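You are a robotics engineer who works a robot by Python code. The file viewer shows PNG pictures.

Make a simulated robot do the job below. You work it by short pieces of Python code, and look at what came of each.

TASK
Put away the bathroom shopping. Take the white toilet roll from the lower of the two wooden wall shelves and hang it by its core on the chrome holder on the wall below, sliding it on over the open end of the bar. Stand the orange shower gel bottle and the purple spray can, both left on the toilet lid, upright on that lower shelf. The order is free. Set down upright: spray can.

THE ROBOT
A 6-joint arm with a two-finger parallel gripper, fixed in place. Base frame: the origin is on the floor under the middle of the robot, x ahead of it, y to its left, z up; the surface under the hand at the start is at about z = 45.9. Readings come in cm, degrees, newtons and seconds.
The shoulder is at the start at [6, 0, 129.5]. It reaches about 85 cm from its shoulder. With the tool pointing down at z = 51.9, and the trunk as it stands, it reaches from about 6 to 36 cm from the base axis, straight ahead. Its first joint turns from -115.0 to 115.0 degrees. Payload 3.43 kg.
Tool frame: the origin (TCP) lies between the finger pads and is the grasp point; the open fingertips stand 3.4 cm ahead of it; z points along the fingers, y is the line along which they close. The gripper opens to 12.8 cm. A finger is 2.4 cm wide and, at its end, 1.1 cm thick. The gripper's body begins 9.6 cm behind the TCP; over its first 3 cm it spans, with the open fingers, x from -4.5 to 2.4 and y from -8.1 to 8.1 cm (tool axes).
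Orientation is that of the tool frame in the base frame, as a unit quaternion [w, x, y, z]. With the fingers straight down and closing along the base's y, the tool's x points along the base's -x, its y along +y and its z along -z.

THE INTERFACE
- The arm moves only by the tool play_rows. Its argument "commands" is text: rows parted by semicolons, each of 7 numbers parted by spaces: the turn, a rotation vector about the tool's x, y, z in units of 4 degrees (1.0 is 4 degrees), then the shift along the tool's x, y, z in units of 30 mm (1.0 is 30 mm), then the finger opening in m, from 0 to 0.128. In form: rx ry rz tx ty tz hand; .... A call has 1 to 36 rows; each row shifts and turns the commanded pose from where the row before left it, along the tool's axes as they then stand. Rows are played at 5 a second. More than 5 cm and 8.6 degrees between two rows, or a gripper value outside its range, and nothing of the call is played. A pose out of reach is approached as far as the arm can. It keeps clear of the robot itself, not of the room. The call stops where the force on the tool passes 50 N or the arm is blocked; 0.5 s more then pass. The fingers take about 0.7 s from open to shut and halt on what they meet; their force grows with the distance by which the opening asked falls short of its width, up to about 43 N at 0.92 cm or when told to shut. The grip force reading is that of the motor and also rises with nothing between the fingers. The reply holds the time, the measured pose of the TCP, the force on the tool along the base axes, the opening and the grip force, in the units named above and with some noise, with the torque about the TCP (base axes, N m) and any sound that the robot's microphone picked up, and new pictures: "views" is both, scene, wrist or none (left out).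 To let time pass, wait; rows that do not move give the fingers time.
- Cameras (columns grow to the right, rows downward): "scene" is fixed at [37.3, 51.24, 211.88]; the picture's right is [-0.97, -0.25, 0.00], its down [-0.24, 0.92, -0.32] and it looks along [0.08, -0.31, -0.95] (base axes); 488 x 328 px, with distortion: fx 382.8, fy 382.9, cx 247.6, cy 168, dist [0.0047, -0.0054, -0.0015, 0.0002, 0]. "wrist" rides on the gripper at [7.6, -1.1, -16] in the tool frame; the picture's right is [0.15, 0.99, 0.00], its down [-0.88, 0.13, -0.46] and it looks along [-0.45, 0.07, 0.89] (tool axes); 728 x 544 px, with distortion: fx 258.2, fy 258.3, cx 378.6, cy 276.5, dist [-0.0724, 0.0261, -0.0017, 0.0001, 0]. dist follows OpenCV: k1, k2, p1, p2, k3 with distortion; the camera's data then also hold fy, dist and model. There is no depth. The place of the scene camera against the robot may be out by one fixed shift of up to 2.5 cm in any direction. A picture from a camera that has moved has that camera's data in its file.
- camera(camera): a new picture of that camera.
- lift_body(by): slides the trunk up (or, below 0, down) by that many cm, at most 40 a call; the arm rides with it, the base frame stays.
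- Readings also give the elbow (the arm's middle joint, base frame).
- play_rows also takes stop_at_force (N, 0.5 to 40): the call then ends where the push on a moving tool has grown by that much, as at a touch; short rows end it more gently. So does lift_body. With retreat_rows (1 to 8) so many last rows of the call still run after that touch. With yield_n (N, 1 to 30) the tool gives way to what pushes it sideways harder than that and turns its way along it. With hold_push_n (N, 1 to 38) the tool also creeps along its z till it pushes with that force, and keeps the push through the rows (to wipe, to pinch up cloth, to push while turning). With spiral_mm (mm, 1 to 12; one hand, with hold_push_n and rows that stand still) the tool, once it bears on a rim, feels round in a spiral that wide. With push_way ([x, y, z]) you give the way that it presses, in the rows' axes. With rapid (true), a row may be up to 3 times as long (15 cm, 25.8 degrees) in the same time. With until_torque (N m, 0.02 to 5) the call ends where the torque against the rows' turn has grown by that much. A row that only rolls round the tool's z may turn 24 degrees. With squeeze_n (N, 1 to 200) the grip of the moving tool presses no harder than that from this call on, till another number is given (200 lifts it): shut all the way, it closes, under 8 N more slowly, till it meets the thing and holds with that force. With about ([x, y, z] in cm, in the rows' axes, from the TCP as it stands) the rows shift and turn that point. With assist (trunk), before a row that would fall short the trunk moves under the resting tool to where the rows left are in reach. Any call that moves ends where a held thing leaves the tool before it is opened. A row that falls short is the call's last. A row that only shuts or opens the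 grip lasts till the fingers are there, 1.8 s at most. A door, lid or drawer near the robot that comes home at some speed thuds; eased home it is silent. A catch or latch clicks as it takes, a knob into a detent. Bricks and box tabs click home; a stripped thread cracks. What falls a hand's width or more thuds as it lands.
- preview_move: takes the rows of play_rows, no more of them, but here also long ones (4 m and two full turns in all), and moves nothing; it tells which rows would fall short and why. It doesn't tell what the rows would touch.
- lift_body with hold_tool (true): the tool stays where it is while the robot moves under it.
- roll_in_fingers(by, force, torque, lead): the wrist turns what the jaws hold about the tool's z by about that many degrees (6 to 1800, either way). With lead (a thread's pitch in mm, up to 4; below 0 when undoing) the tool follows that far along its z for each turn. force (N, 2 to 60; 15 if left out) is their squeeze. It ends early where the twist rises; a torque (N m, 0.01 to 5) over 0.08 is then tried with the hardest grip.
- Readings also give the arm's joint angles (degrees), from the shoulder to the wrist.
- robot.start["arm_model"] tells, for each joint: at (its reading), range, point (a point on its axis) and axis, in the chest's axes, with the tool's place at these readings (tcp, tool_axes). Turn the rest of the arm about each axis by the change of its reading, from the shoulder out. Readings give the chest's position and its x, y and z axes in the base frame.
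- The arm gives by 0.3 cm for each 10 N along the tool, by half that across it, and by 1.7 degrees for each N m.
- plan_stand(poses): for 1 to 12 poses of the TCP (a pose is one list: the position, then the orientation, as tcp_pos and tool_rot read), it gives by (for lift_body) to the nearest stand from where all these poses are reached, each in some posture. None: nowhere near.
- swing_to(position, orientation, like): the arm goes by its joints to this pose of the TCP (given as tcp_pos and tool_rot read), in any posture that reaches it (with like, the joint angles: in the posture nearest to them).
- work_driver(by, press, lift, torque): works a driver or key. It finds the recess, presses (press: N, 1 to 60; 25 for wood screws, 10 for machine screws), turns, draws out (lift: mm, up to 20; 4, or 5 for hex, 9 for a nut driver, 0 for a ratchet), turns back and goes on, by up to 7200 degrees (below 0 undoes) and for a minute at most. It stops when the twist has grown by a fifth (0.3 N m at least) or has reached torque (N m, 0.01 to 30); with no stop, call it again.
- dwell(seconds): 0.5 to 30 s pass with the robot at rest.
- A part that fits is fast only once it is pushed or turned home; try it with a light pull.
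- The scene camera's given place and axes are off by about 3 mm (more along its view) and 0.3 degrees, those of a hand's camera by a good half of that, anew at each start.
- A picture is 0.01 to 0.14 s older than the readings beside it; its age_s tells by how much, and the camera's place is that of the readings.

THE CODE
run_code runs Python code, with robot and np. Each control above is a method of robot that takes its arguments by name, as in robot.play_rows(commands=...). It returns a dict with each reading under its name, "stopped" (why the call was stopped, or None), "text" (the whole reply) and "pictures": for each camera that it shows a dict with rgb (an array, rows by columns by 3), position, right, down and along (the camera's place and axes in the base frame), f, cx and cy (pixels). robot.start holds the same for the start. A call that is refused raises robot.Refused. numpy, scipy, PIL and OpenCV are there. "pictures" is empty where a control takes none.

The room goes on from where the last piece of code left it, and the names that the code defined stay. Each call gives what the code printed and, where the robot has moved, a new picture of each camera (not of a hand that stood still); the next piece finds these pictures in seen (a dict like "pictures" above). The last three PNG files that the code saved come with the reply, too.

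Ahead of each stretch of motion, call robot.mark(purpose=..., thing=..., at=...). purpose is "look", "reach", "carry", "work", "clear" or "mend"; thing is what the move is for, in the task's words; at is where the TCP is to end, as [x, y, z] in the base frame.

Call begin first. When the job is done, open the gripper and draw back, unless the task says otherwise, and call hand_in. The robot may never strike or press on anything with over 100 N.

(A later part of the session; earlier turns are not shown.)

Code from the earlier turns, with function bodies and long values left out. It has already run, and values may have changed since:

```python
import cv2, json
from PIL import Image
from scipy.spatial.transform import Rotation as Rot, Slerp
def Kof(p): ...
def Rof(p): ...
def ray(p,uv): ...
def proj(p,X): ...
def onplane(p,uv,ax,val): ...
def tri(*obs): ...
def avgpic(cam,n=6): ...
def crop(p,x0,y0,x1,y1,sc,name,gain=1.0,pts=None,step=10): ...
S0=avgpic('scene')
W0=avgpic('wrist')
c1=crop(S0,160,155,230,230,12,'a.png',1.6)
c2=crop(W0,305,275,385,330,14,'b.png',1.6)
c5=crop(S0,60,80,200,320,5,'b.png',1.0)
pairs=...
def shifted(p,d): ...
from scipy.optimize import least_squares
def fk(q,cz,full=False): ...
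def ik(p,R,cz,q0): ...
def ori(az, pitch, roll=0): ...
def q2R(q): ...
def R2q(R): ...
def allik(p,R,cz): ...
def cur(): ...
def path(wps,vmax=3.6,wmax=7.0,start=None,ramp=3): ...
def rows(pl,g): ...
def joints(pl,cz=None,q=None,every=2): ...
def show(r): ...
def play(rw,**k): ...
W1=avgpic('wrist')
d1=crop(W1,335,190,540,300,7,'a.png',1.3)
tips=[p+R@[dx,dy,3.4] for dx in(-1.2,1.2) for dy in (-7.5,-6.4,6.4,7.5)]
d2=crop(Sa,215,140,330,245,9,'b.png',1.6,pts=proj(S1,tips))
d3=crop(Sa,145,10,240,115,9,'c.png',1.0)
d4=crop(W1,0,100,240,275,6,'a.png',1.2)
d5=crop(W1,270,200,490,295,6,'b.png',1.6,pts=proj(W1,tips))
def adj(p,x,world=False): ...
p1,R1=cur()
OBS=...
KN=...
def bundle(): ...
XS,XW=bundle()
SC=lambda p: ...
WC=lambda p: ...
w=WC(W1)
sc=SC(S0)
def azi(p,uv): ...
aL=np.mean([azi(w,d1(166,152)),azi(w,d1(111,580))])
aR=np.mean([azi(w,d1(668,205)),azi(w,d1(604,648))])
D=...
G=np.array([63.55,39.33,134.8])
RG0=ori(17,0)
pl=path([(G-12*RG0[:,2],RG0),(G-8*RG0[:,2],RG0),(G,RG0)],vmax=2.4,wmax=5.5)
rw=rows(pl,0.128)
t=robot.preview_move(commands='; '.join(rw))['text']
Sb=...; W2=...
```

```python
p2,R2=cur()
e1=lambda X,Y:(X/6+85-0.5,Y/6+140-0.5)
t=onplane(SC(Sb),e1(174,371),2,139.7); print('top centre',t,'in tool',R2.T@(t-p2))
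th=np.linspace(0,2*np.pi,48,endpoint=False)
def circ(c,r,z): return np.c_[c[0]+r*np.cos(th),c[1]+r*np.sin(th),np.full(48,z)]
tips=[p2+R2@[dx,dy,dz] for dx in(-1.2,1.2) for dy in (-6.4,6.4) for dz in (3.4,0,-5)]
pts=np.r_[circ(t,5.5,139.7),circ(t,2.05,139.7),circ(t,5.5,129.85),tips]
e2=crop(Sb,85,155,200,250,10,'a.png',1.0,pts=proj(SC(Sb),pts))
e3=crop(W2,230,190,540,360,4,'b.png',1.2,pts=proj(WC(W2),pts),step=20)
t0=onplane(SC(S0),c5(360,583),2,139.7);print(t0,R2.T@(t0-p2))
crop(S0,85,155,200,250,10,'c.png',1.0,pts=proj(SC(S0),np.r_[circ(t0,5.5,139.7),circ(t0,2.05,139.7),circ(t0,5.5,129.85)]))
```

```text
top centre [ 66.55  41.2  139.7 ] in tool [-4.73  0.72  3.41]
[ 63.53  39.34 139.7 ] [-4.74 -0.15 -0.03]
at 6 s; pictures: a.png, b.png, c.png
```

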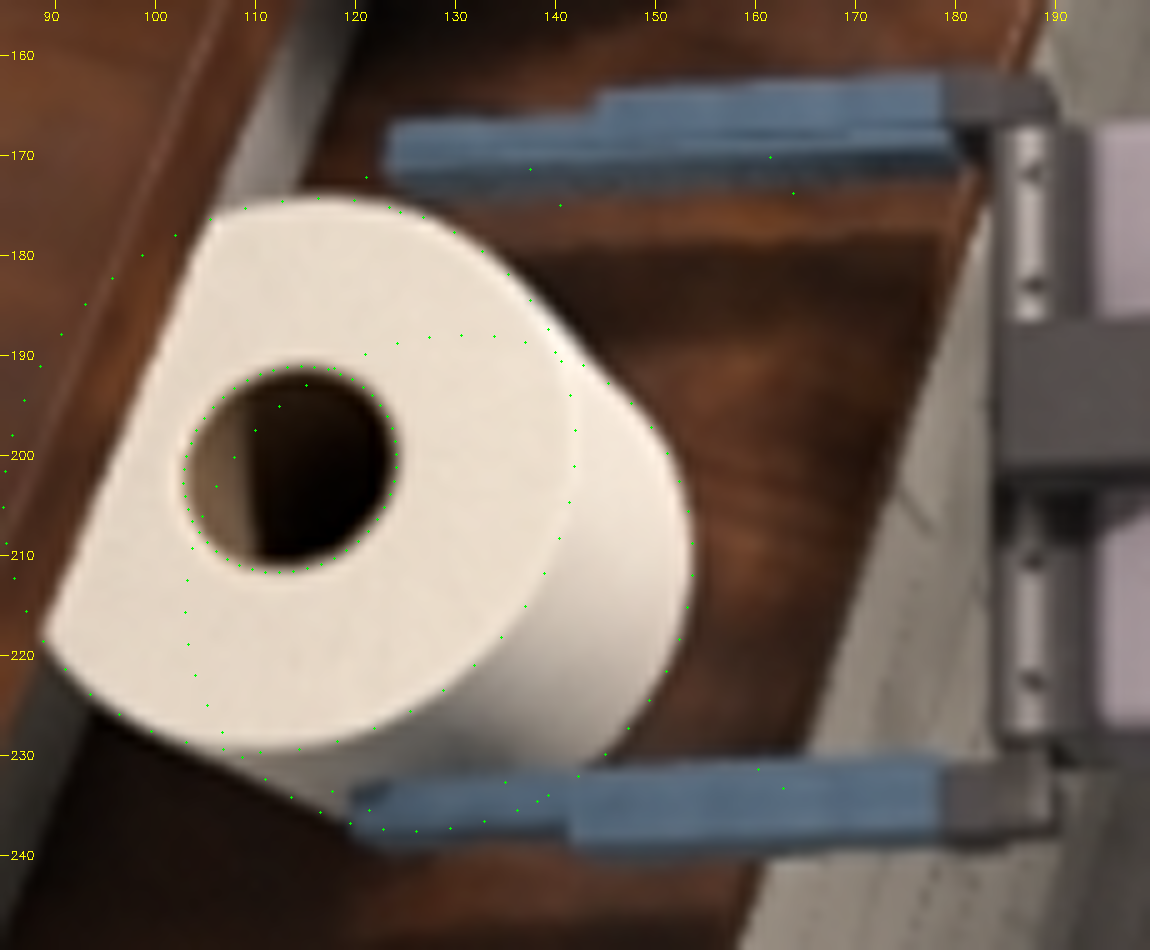

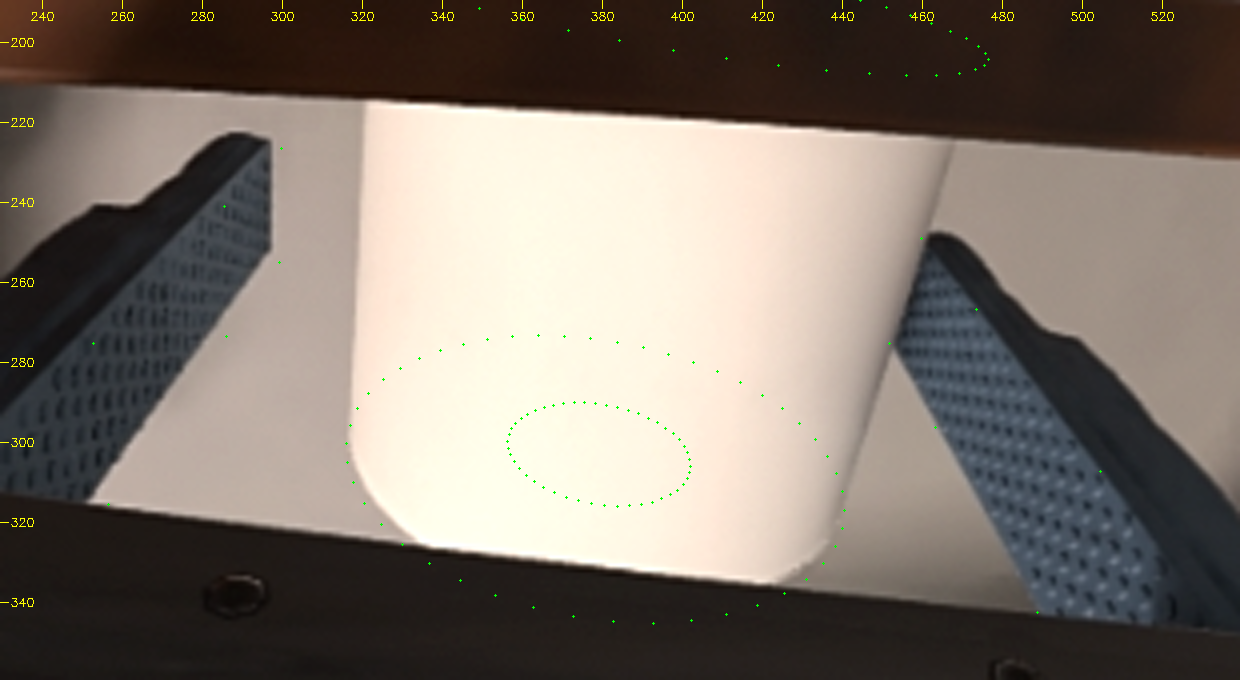

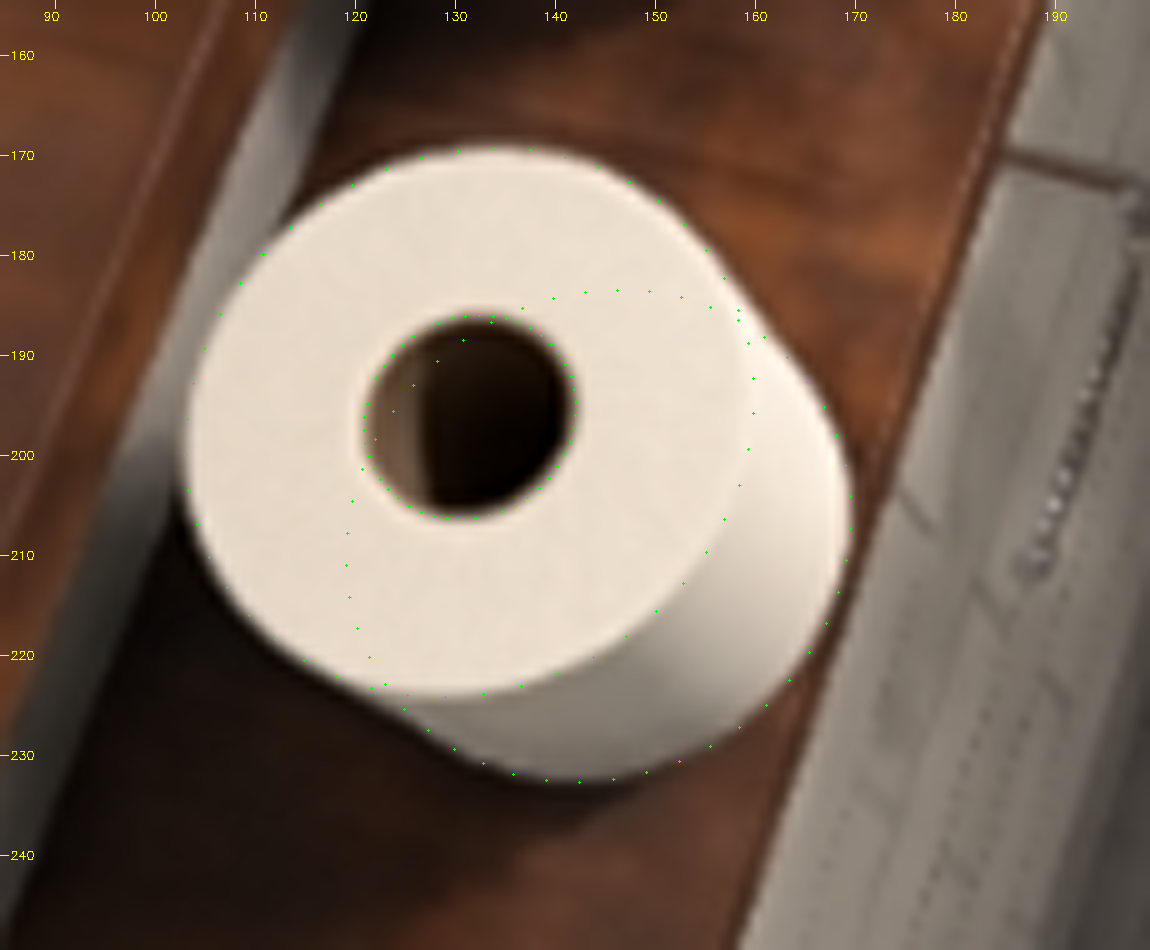

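```python
C=np.array([66.55,41.2,134.8]); G=C-1.1*RG0[:,2]
robot.mark(purpose='reach',thing='white toilet roll',at=G.round(1).tolist())
pl=path([(G-1.7*RG0[:,2],RG0),(G,RG0)],vmax=0.5,ramp=1)
r=play(rows(pl,0.128),stop_at_force=4)
W3=avgpic('wrist',2);Sc=avgpic('scene',2)
p,R=cur()
pts=np.r_[circ(C,5.5,139.7),circ(C,2.05,139.7)]
e2=crop(Sc,85,155,200,250,10,'a.png',1.0,pts=proj(SC(Sc),pts))
```

```text
{'t': 7.8, 'stopped': None, 'tcp_pos': [65.43, 40.75, 134.51], 'tool_rot': [0.701, -0.102, 0.698, 0.105], 'wrist_force': [0.1, 0.3, -0.1], 'ft_torque': [0.01, -0.01, 0.03], 'gripper_width': 12.79, 'finger_force': 0.0, 'joint angles': [-43.3, 41.2, 0.0, 84.9, -139.9, 43.7, 148.7], 'chest position': [0.03, -0.05, 129.56]}
["joints allow a turn about the tool's z of: [20.0, -320.0]"]
at 8 s; pictures: scene, wrist, a.png
```

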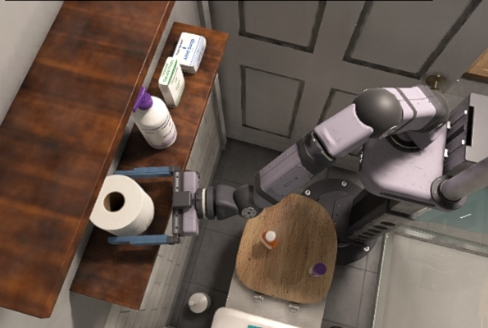

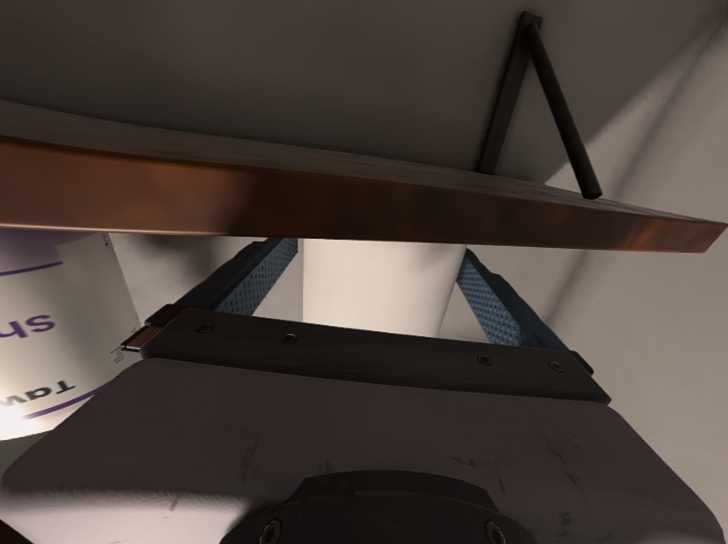

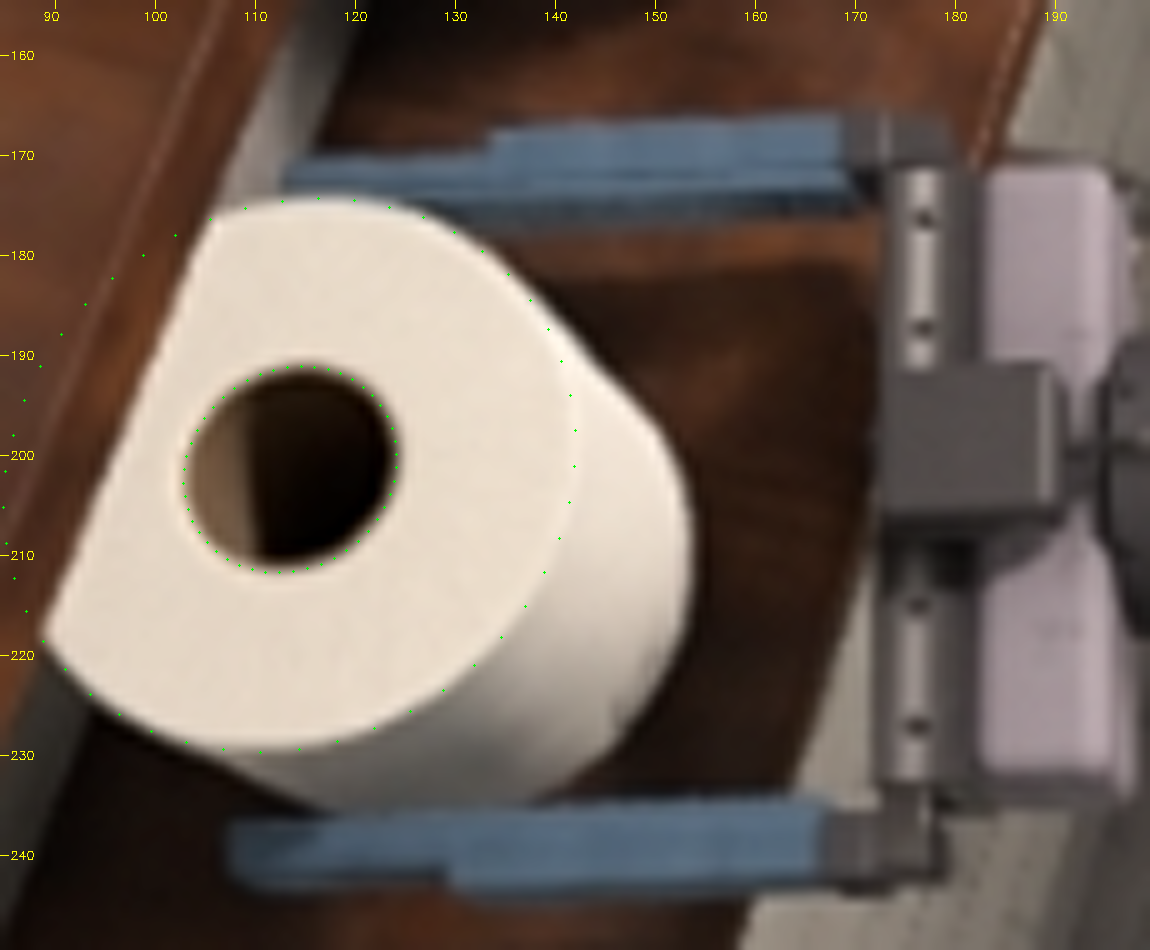

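```python
r=play(['0 0 0 0 0 0 0'],squeeze_n=18)
rc=robot.camera(camera='wrist'); print(rc.keys()); print(rc['text'])
print(W2['position'],p2+R2@[7.6,-1.1,-16]); print(W1['position'],p1+R1@[7.6,-1.1,-16]); print(W3['position'],p+R@[7.6,-1.1,-16])
W4=avgpic('wrist',3);Sd=avgpic('scene',3)
e2=crop(Sd,85,155,200,250,10,'a.png',1.0,pts=proj(SC(Sd),pts))
```

```text
{'t': 9.5, 'stopped': None, 'tcp_pos': [65.56, 40.68, 134.66], 'tool_rot': [0.698, -0.104, 0.701, 0.103], 'wrist_force': [-0.1, 0.1, -0.3], 'ft_torque': [-0.05, 0.05, 0.01], 'gripper_width': 10.27, 'finger_force': 8.5, 'joint angles': [-43.3, 41.0, 0.0, 84.8, -139.5, 43.2, 148.1], 'chest position': [0.03, -0.04, 129.56]}
['mean force: [-0.2, 0.19, -0.04]', "joints allow a turn about the tool's z of: [20.0, -320.0]"]
dict_keys(['stopped', 'text', 'taken', 'pictures'])
taken
[ 48.53  33.36 127.31] [ 48.62  33.66 127.31]
[ 24.84  27.84 137.76] [ 24.93  28.07 137.51]
[ 50.49  34.88 127.07] [ 50.46  35.1  126.83]
at 10 s; pictures: scene, wrist, a.png
```

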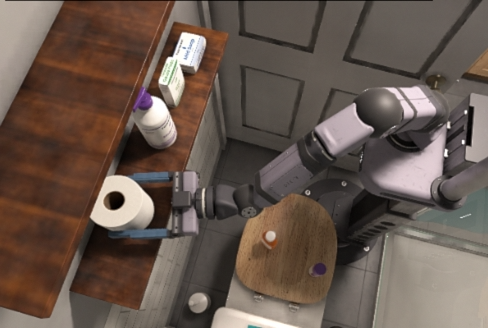

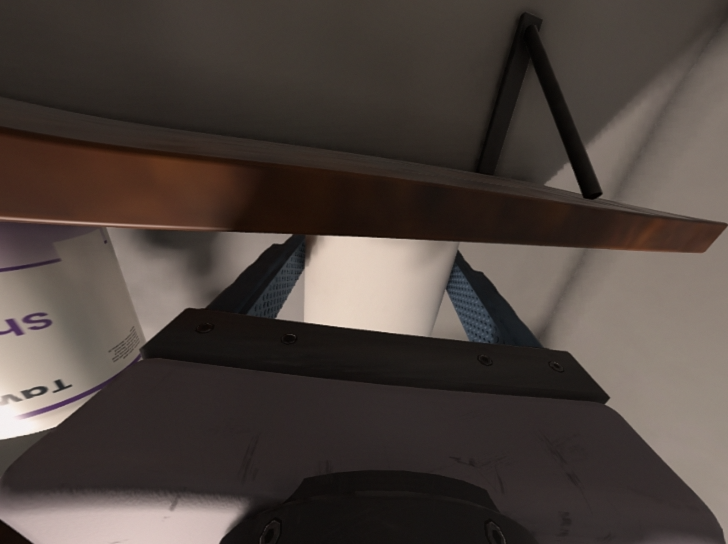

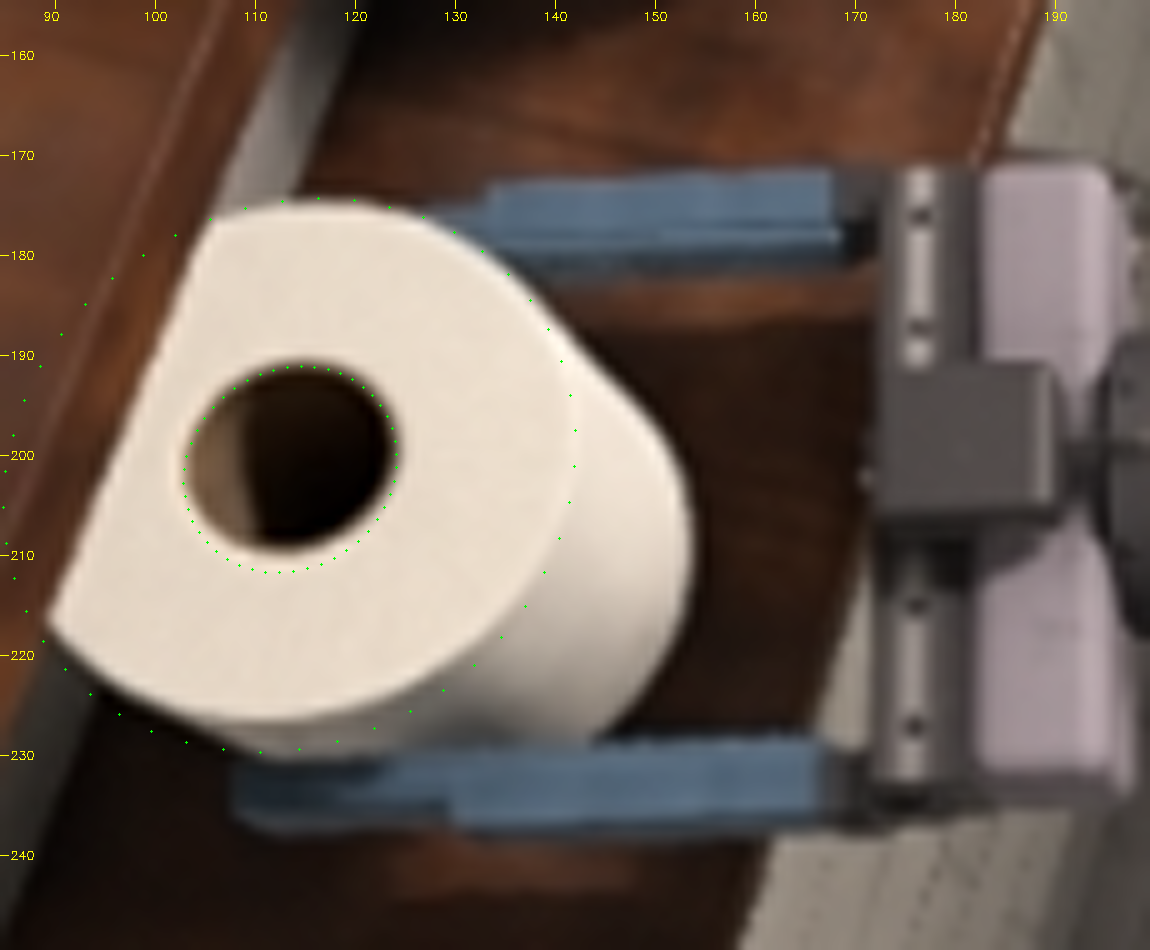

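```python
p4,R4=cur()
t=onplane(SC(Sd),e2(291,455),2,139.7); print(t,R4.T@(t-p4))
ROLLC=R4.T@(t-[0,0,4.93]-p4); ROLLAX=R4.T@np.array([0,0,-1.]); print(ROLLC,ROLLAX)
RH=ori(0,17,-90)
sl=Slerp([0,1],Rot.from_matrix([RG0,RH]))
S=lambda u: sl(u).as_matrix()
pl=path([([64.8,40.5,136.6],RG0),([56,38.5,137.8],RG0),([48.5,37,135.5],S(0.15)),([47,36,126],S(0.55)),([50,36,115],RH)],vmax=3,wmax=7)
joints(pl)
rw=rows(pl,0.0); print(len(rw),robot.preview_move(commands='; '.join(rw))['text'])
```

```text
[ 66.63  40.95 139.7 ] [-5.04 -0.06  1.08]
[-0.11 -0.05  1.1 ] [1. 0. 0.]
0 [ 65.6  40.7 134.7] [ -43.   41.   85. -139.   43.  148.] dq0 wr [ 42.  33. 135.] cam [ 51.  35. 127.] 
2 [ 64.8  40.5 136.6] [ -44.   38.   86. -138.   42.  147.] dq2 wr [ 41.  33. 137.] cam [ 50.  35. 129.] 
4 [ 59.9  39.4 137.6] [ -47.   30.   98. -137.   47.  148.] dq7 wr [ 36.  32. 138.] cam [ 45.  34. 130.] 
6 [ 54.2  38.2 137.6] [ -52.   22.  110. -133.   52.  145.] dq6 wr [ 30.  31. 138.] cam [ 39.  32. 130.] 
8 [ 48.8  37.1 135.9] [ -58.   17.  120. -127.   56.  135.] dq5 wr [ 25.  30. 137.] cam [ 34.  30. 130.] 
10 [ 47.7  36.5 132.9] [ -59.   18.  122. -124.   56.  122.] dq6 wr [ 24.  30. 136.] cam [ 33.  28. 128.] 
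12 [ 47.1  36.1 129. ] [ -61.   21.  122. -121.   57.  111.] dq6 wr [ 23.  30. 134.] cam [ 32.  27. 127.] 
14 [ 47.   36.  125.2] [ -62.   27.  120. -117.   58.   99.] dq6 wr [ 23.  32. 131.] cam [ 32.  26. 125.] 
16 [ 47.6  36.  121.5] [ -62.   33.  117. -113.   59.   86.] dq6 wr [ 24.  33. 128.] cam [ 33.  27. 124.] 
18 [ 48.8  36.  117.8] [ -62.   40.  111. -110.   61.   73.] dq7 wr [ 25.  35. 125.] cam [ 34.  28. 122.] 
20 [ 49.8  36.  115.5] [ -61.   45.  107. -108.   61.   64.] dq3 wr [ 26.  36. 123.] cam [ 35.  28. 121.] 
21 [ 50.  36. 115.] [ -61.   46.  106. -108.   62.   62.] dq2 wr [ 26.  36. 122.] cam [ 35.  28. 121.] 
21 every row is in reach
at 10 s; pictures: scene, wrist
```

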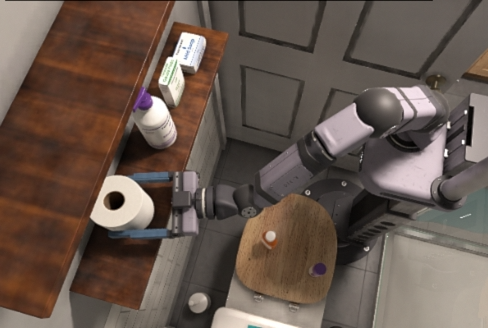

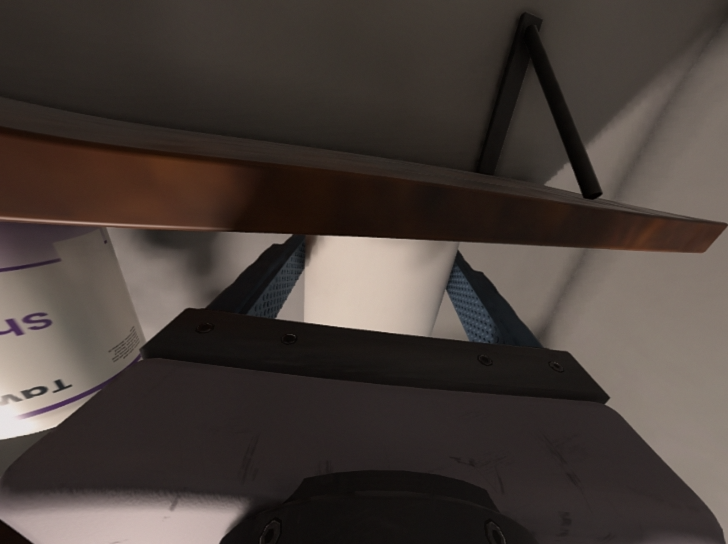

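```python
robot.mark(purpose='carry',thing='white toilet roll',at=[65,20,70])
r=play(rw,squeeze_n=8)
W5=avgpic('wrist',4);Se=avgpic('scene',3)
Image.fromarray(W5['rgb']).resize((728*2,544*2),Image.LANCZOS).save('a.png')
```

```text
{'t': 14.2, 'stopped': None, 'tcp_pos': [49.97, 36.1, 115.02], 'tool_rot': [0.42, -0.567, 0.569, -0.422], 'wrist_force': [1.0, 0.5, -1.3], 'ft_torque': [0.01, 0.03, -0.01], 'gripper_width': 10.05, 'finger_force': 6.0, 'joint angles': [-61.2, 46.6, 0.0, 105.4, -107.7, 61.8, 61.9], 'chest position': [0.03, -0.04, 129.56]}
["joints allow a turn about the tool's z of: [110.0, -230.0]"]
at 14 s; pictures: scene, wrist, a.png
```

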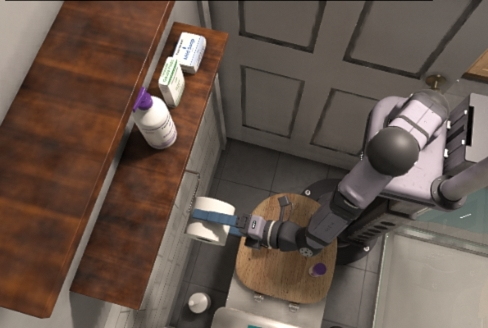

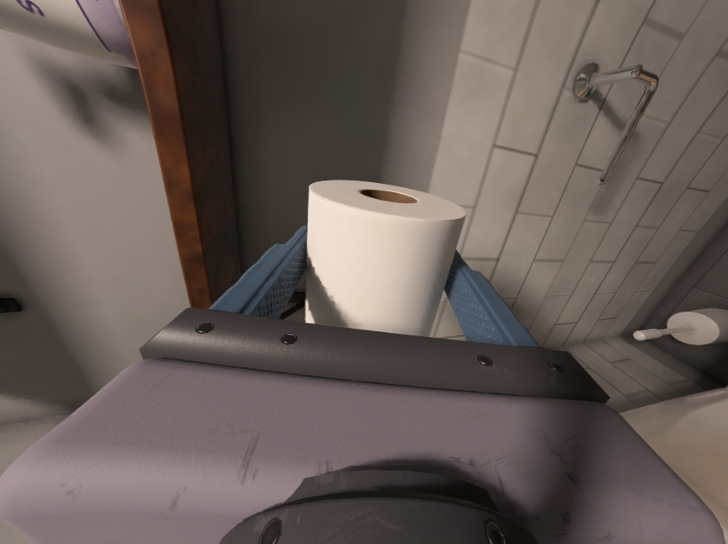

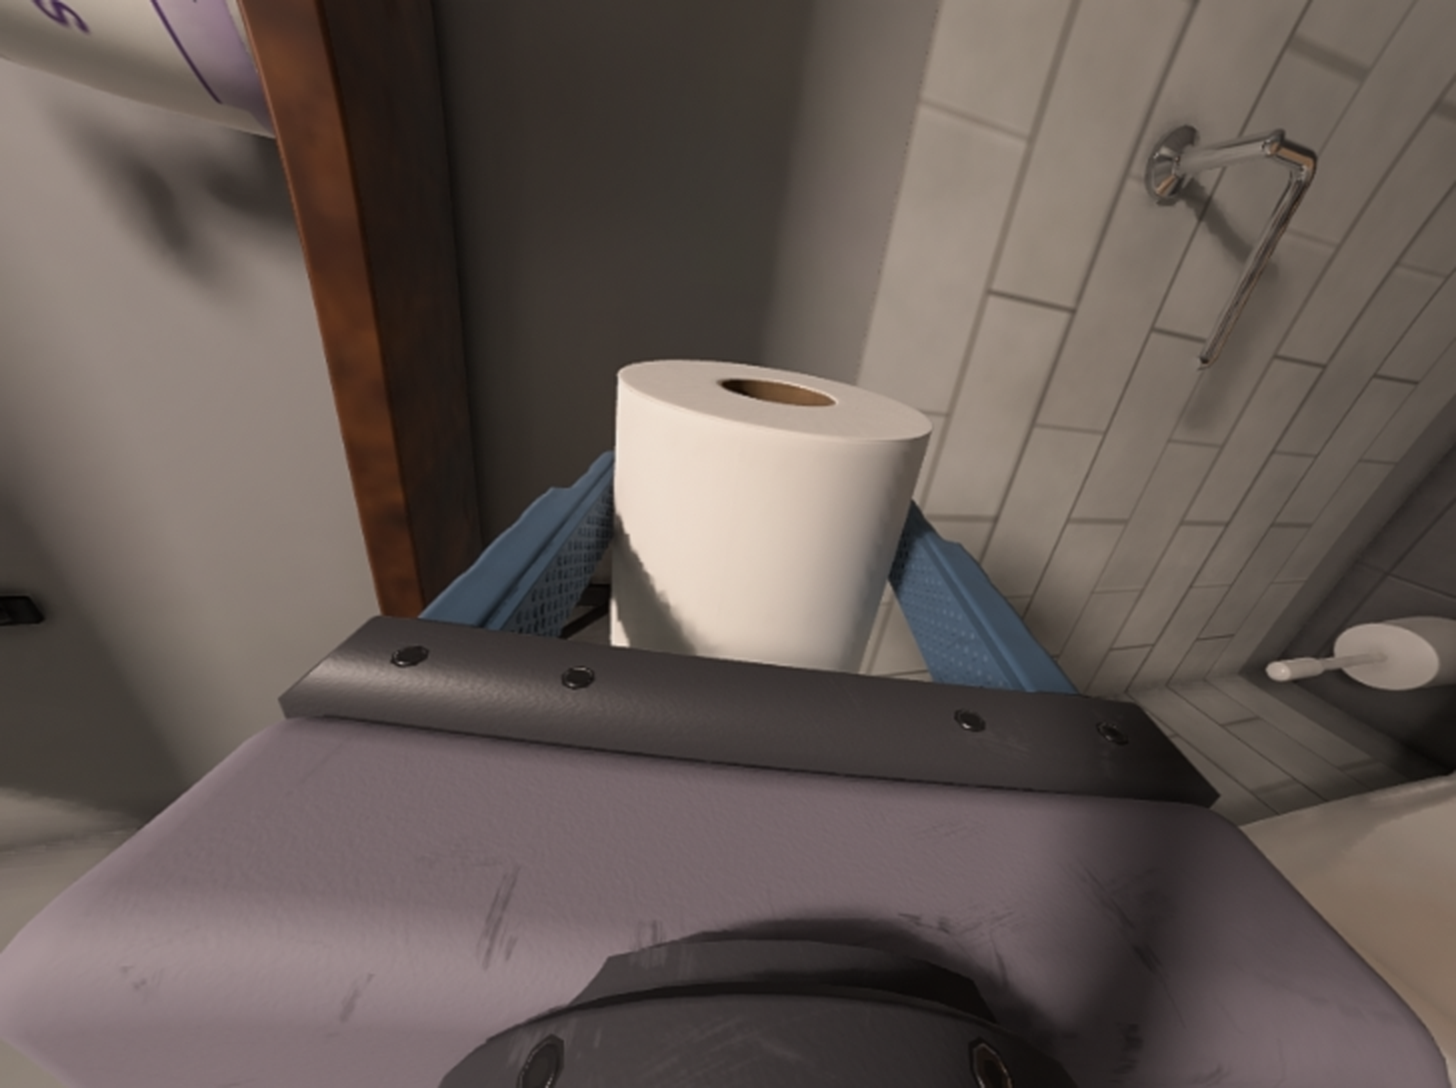

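```python
p5,R5=cur()
r=show(robot.lift_body(by=-40))
W6=avgpic('wrist',4);Sf=avgpic('scene',3)
p6,R6=cur()
f1=crop(W5,560,50,680,195,7,'a.png',1.5)
Image.fromarray(W6['rgb']).resize((728*2,544*2),Image.LANCZOS).save('b.png')
```

```text
{'t': 19.8, 'stopped': None, 'tcp_pos': [49.88, 36.11, 75.05], 'tool_rot': [0.42, -0.567, 0.569, -0.422], 'wrist_force': [0.5, 0.4, -1.1], 'ft_torque': [-0.03, -0.01, 0.02], 'gripper_width': 10.05, 'finger_force': 6.5, 'joint angles': [-61.2, 46.5, 0.0, 105.5, -107.7, 61.8, 62.0], 'chest position': [-0.06, -0.03, 89.65]}
at 20 s; pictures: scene, wrist, a.png, b.png
```

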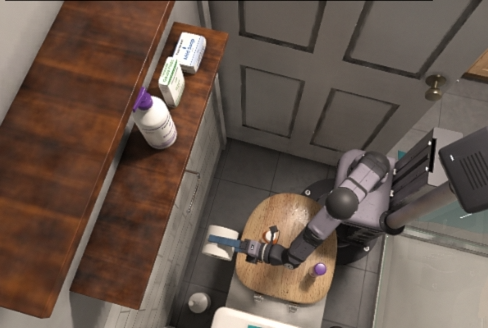

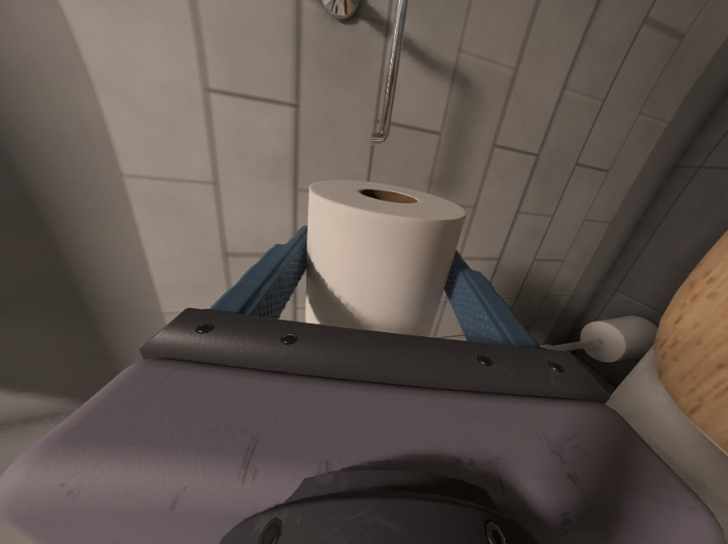

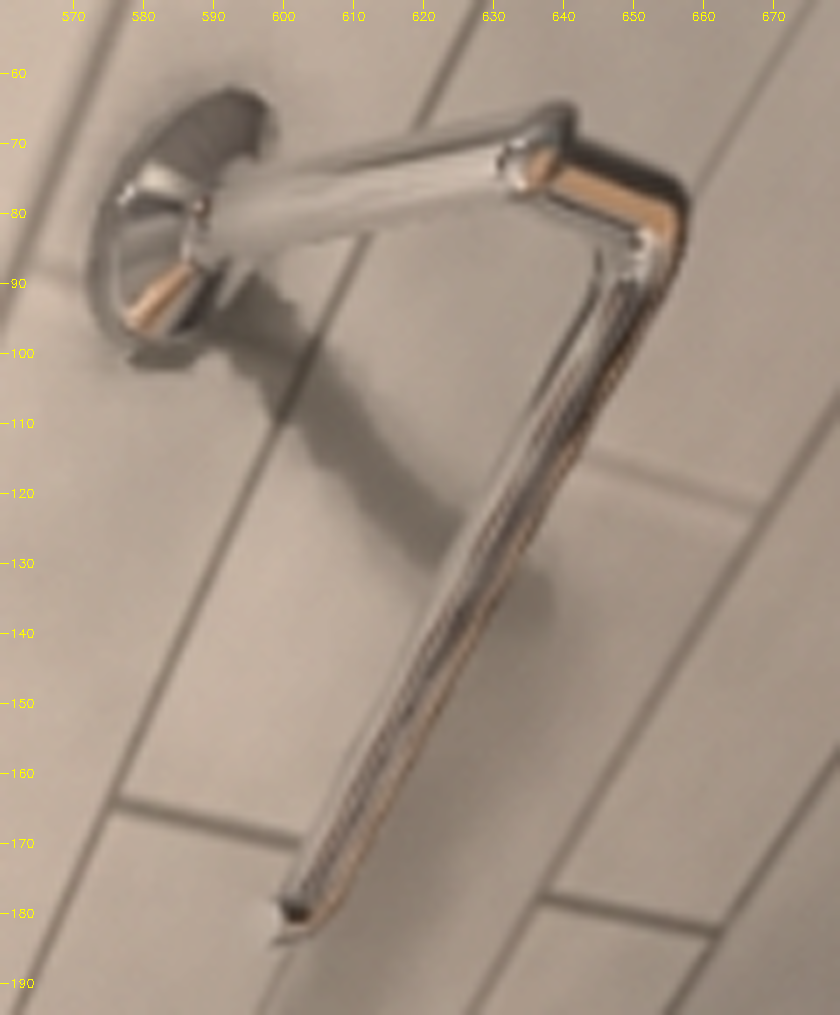

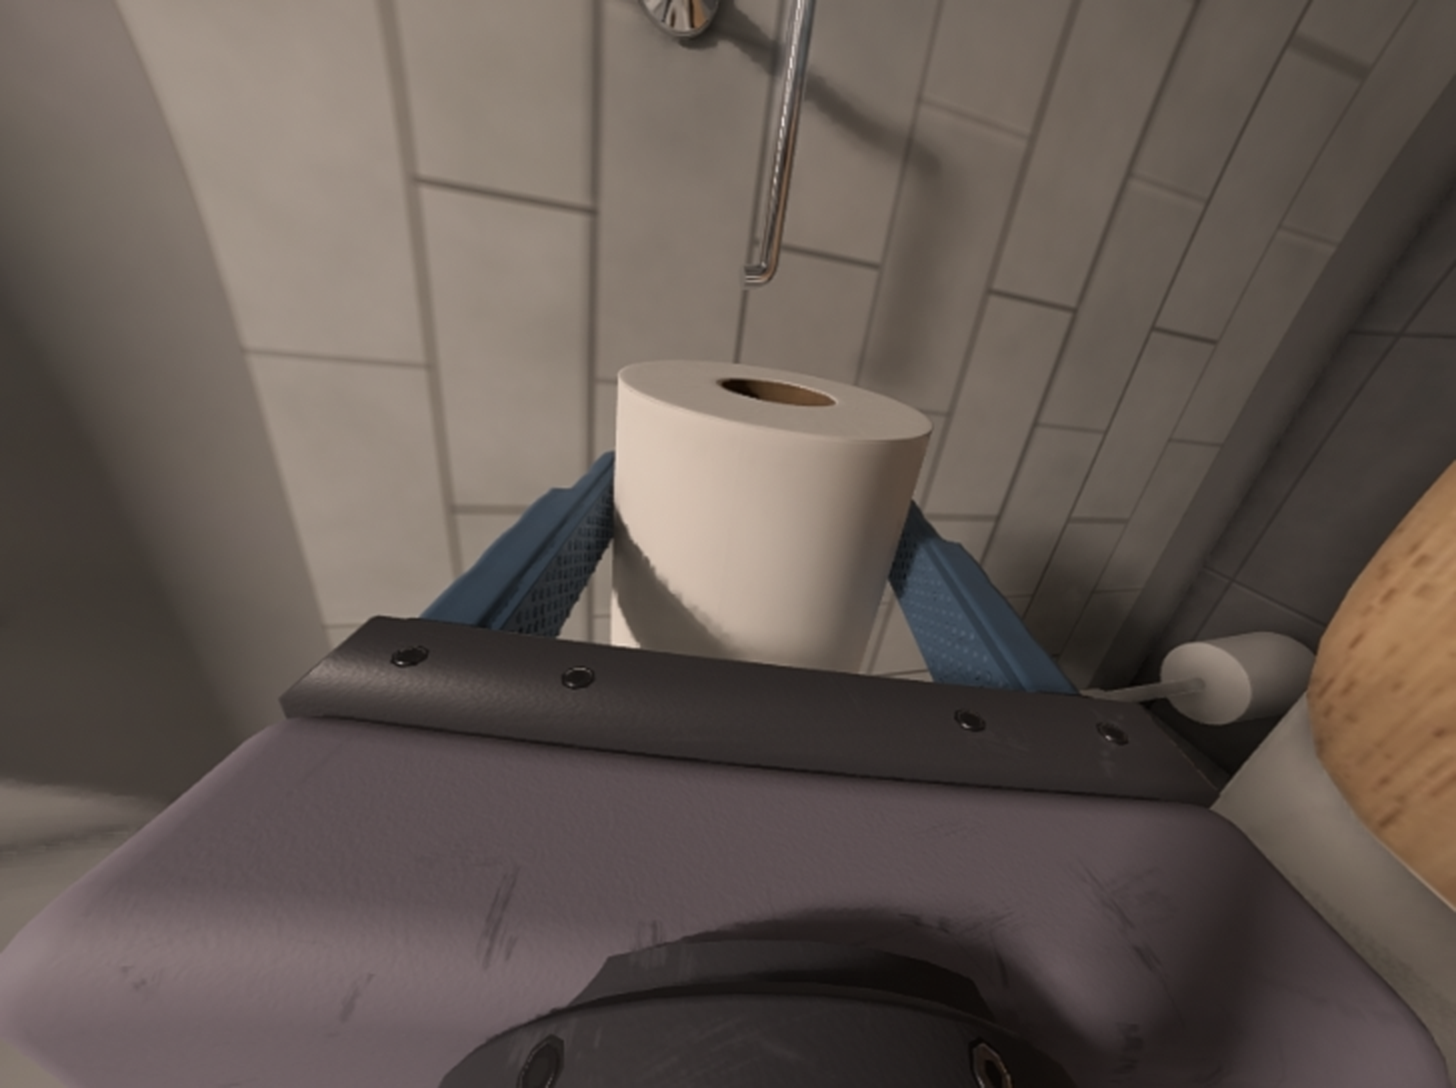

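```python
f2=crop(W6,350,95,430,160,12,'a.png',1.6)
Cc=np.array([4.82,-0.05,1.1])
def ring(p,R,c,ry,rz): return np.array([p+R@(c+[0,ry*np.cos(a),rz*np.sin(a)]) for a in th])
f3=crop(W6,295,165,480,240,7,'b.png',1.3,pts=proj(WC(W6),np.r_[ring(p6,R6,Cc,5.1,5.5),ring(p6,R6,Cc,1.85,2.1)]))
f4=crop(W6,305,0,425,70,10,'c.png',1.6)
```

```text
at 20 s; pictures: a.png, b.png, c.png
```

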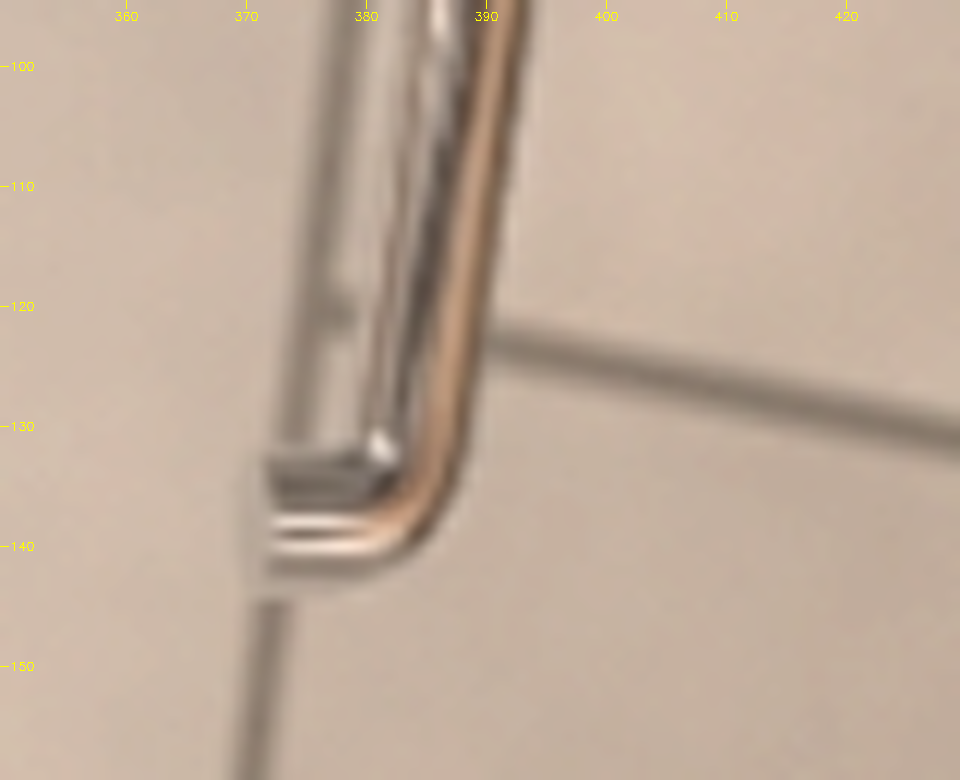

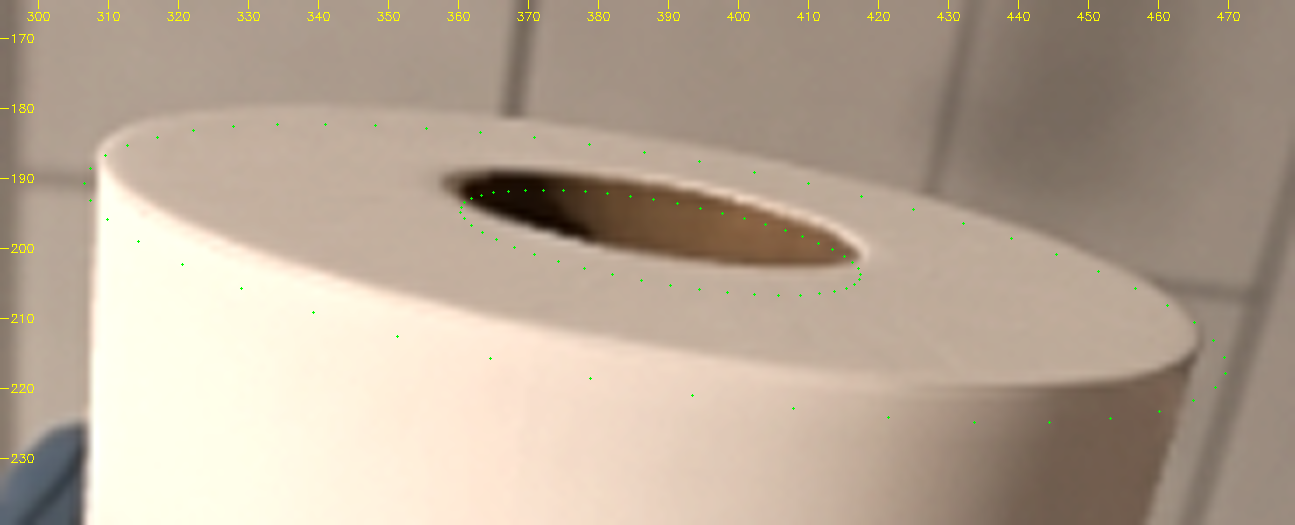

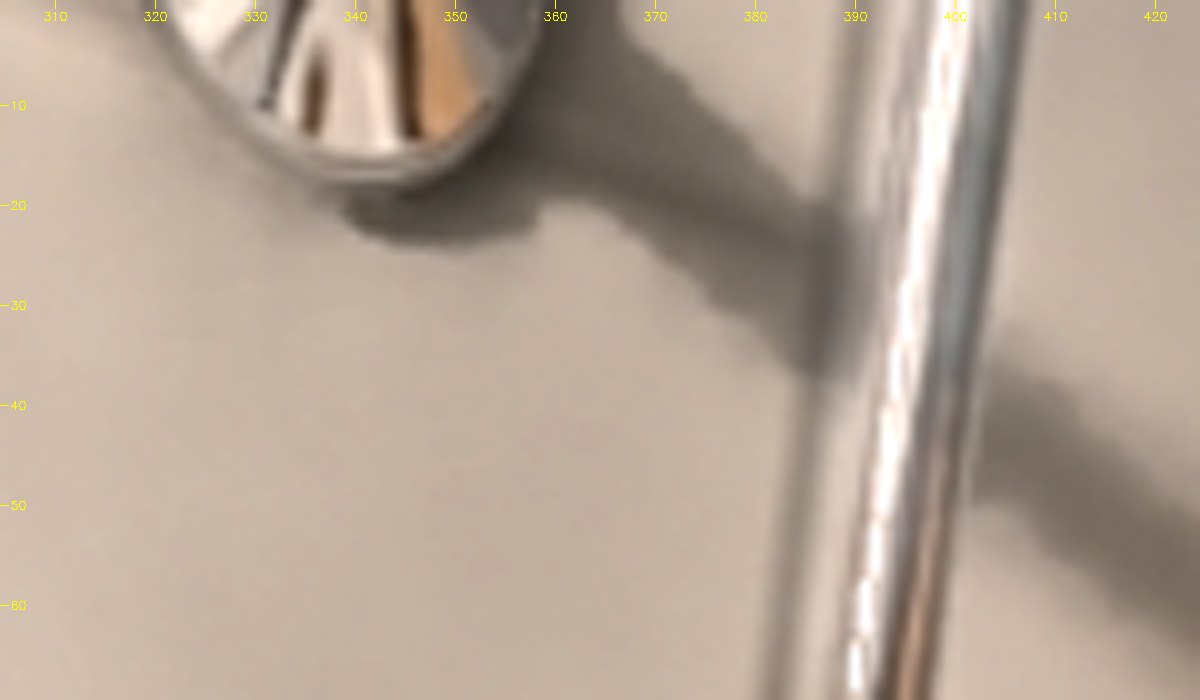

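```python
h=lambda X,Y:(X/2-.25,Y/2-.25)
OBS=[o for o in OBS]
OBS[6].append(('w',W5,f1(538,150)))
OBS[4].append(('w',W5,h(1279,670)))
OBS[5]=[('s',S0,c1(335,683)),('w',W5,f1(287,922)),('w',W6,f2(252,525)),('w',W0,c2(767,330))]
OBS+=[[('w',W5,h(990,293)),('w',W6,h(415,179))],[('w',W5,h(1074,309)),('w',W6,h(595,211))],[('w',W5,h(921,100)),('w',W5,h(921,100))][:0] or [('w',W5,h(1103,432)),('w',W6,h(738,396))]][:2]
XS,XW=bundle()
w5,w6=WC(W5),WC(W6)
print('tip top',tri((w5,f1(287,922)),(w6,f2(252,525))))
def plane(p,a,b):
    o,d1_=ray(p,a);_,d2_=ray(p,b);n=np.cross(d1_,d2_);n/=np.linalg.norm(n);return n,n@o
n1,k1=plane(w5,f1(607,330),f1(335,860)); n2,k2=plane(w6,f2(410,400),f4(950,30))
for y in (14,20,26):
    print(y,np.linalg.solve(np.array([n1,n2,[0,1,0]]),[k1,k2,y]))
xb=np.linalg.solve(np.array([n1,n2,[0,1,0]]),[k1,k2,26])[0]
for nm,uv in [('tiptop',f2(250,525)),('barbot',f2(470,400)),('bartop',f2(350,400)),('end',f2(320,595)),('tipin',f2(300,452))]: print(nm,onplane(w6,uv,0,xb))
print('corner',onplane(w5,f1(648,228),0,xb),onplane(w5,f1(538,150),0,xb))
# roll face fit in tool frame
outer=[f3(*a) for a in [(97,158),(160,117),(300,104),(500,116),(700,142),(900,188),(1100,260),(1197,335),(1150,372),(1000,386),(800,374),(600,343),(400,295),(200,228)]]
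inner=[f3(*a) for a in [(440,182),(520,170),(650,179),(780,209),(863,252),(780,266),(650,253),(520,222)]]
def resid(x):
    r=[]
    for pts_,ry,rz in [(outer,x[3],5.52),(inner,x[4],2.1)]:
        for uv in pts_:
            E=proj(w6,np.array([p6+R6@(x[:3]+[0,ry*np.cos(a),rz*np.sin(a)]) for a in np.linspace(0,2*np.pi,400)]))
            r.append(cv2.pointPolygonTest(E.astype(np.float32),uv,True))
    r.append((x[3]-5.08)/0.05); r.append((x[2]-1.1)/0.2)
    return np.array(r)
s=least_squares(resid,[5,0,1.1,5.08,1.9],diff_step=None,x_scale=1,jac=lambda x:np.array([(resid(x+0.01*e)-resid(x-0.01*e))/0.02 for e in np.eye(5)]).T); print(s.x,np.abs(s.fun).max())
```

```text
scene [-0.16  0.85 -0.39  0.03  0.22  0.  ] wrist [ 0.15 -0.17  0.11 -0.39  0.25  0.2 ] rms 0.5425198786659265 max 1.958198306675766
[[ 40.06  36.21  46.87]
 [ 21.77  45.17  47.27]
 [ 33.95  27.5   64.47]
 [ 12.91  34.51  62.46]
 [ 59.58  59.09  40.01]
 [ 65.65  27.65  72.4 ]
 [ 65.57  13.92  76.64]
 [-17.24  11.88   8.47]
 [ 57.5   59.21 130.11]
 [ 72.17  59.43 130.14]
 [ 64.14  14.45 140.28]
 [ 62.4    4.39 133.16]
 [ 62.37   4.4  130.07]
 [ 62.55  -4.29 133.25]
 [ 72.97  25.3   89.62]
 [ 73.26  25.21  80.02]]
tip top (array([65.63, 27.63, 72.42]), [0.09, 0.09])
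14 [66.29 14.   71.05]
20 [66.25 20.   70.97]
26 [66.22 26.   70.9 ]
tiptop [66.22 27.71 72.28]
barbot [66.22 26.35 70.31]
bartop [66.22 26.53 71.47]
end [66.22 28.21 71.52]
tipin [66.22 27.03 71.89]
corner [66.22 14.07 71.6 ] [66.22 13.62 75.73]
[ 4.99 -0.12  1.53  5.03  1.99] 2.1446169302267037
at 20 s; pictures: none, as the robot has not moved
```

```python
RC=np.array([0.0,-0.08,1.25])
tgt=np.array([65.8,35.7,71.35])-RH@RC
pl=path([(tgt,RH)],vmax=2.2,ramp=4)
joints(pl,every=4)
rw=rows(pl,0.0); t=robot.preview_move(commands='; '.join(rw))['text']; print(t,tgt)
if 'every row is in reach' in t:
    r=play(rw)
    W7=avgpic('wrist',4);Sg=avgpic('scene',4);p7,R7=cur()
    g1=crop(W7,290,60,490,240,5,'a.png',1.5)
    pts=np.r_[ring(p7,R7,RC+[4.95,0,0],5.08,5.5),ring(p7,R7,RC-[4.95,0,0],5.08,5.5),[[65.8,y,70.9] for y in range(14,29,2)]]
    g2=crop(Sg,145,160,255,265,9,'b.png',1.3,pts=proj(SC(Sg),pts))
```

```text
0 [49.9 36.1 75. ] [ -61.   47.  105. -108.   62.   62.] dq0 wr [26. 36. 82.] cam [35. 29. 81.] 
4 [54.1 36.  74.1] [ -56.   50.   99. -111.   59.   61.] dq3 wr [30. 36. 81.] cam [39. 28. 80.] 
8 [62.1 35.8 72.2] [ -48.   59.   85. -116.   52.   56.] dq4 wr [38. 36. 80.] cam [47. 28. 78.] 
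11 [64.6 35.7 71.6] [ -46.   62.   79. -116.   50.   54.] dq1 wr [41. 36. 79.] cam [50. 28. 77.] 
every row is in reach [64.58 35.7  71.64]
{'t': 22.4, 'stopped': None, 'tcp_pos': [64.56, 35.61, 71.68], 'tool_rot': [-0.421, 0.57, -0.567, 0.421], 'wrist_force': [0.1, 0.0, -1.1], 'ft_torque': [-0.02, 0.02, -0.03], 'gripper_width': 10.05, 'finger_force': 6.1, 'joint angles': [-45.8, 62.1, 0.0, 79.0, -116.2, 49.6, 53.8], 'chest position': [-0.06, -0.04, 89.64]}
["joints allow a turn about the tool's z of: [110.0, -220.0]"]
at 22 s; pictures: scene, wrist, a.png, b.png
```

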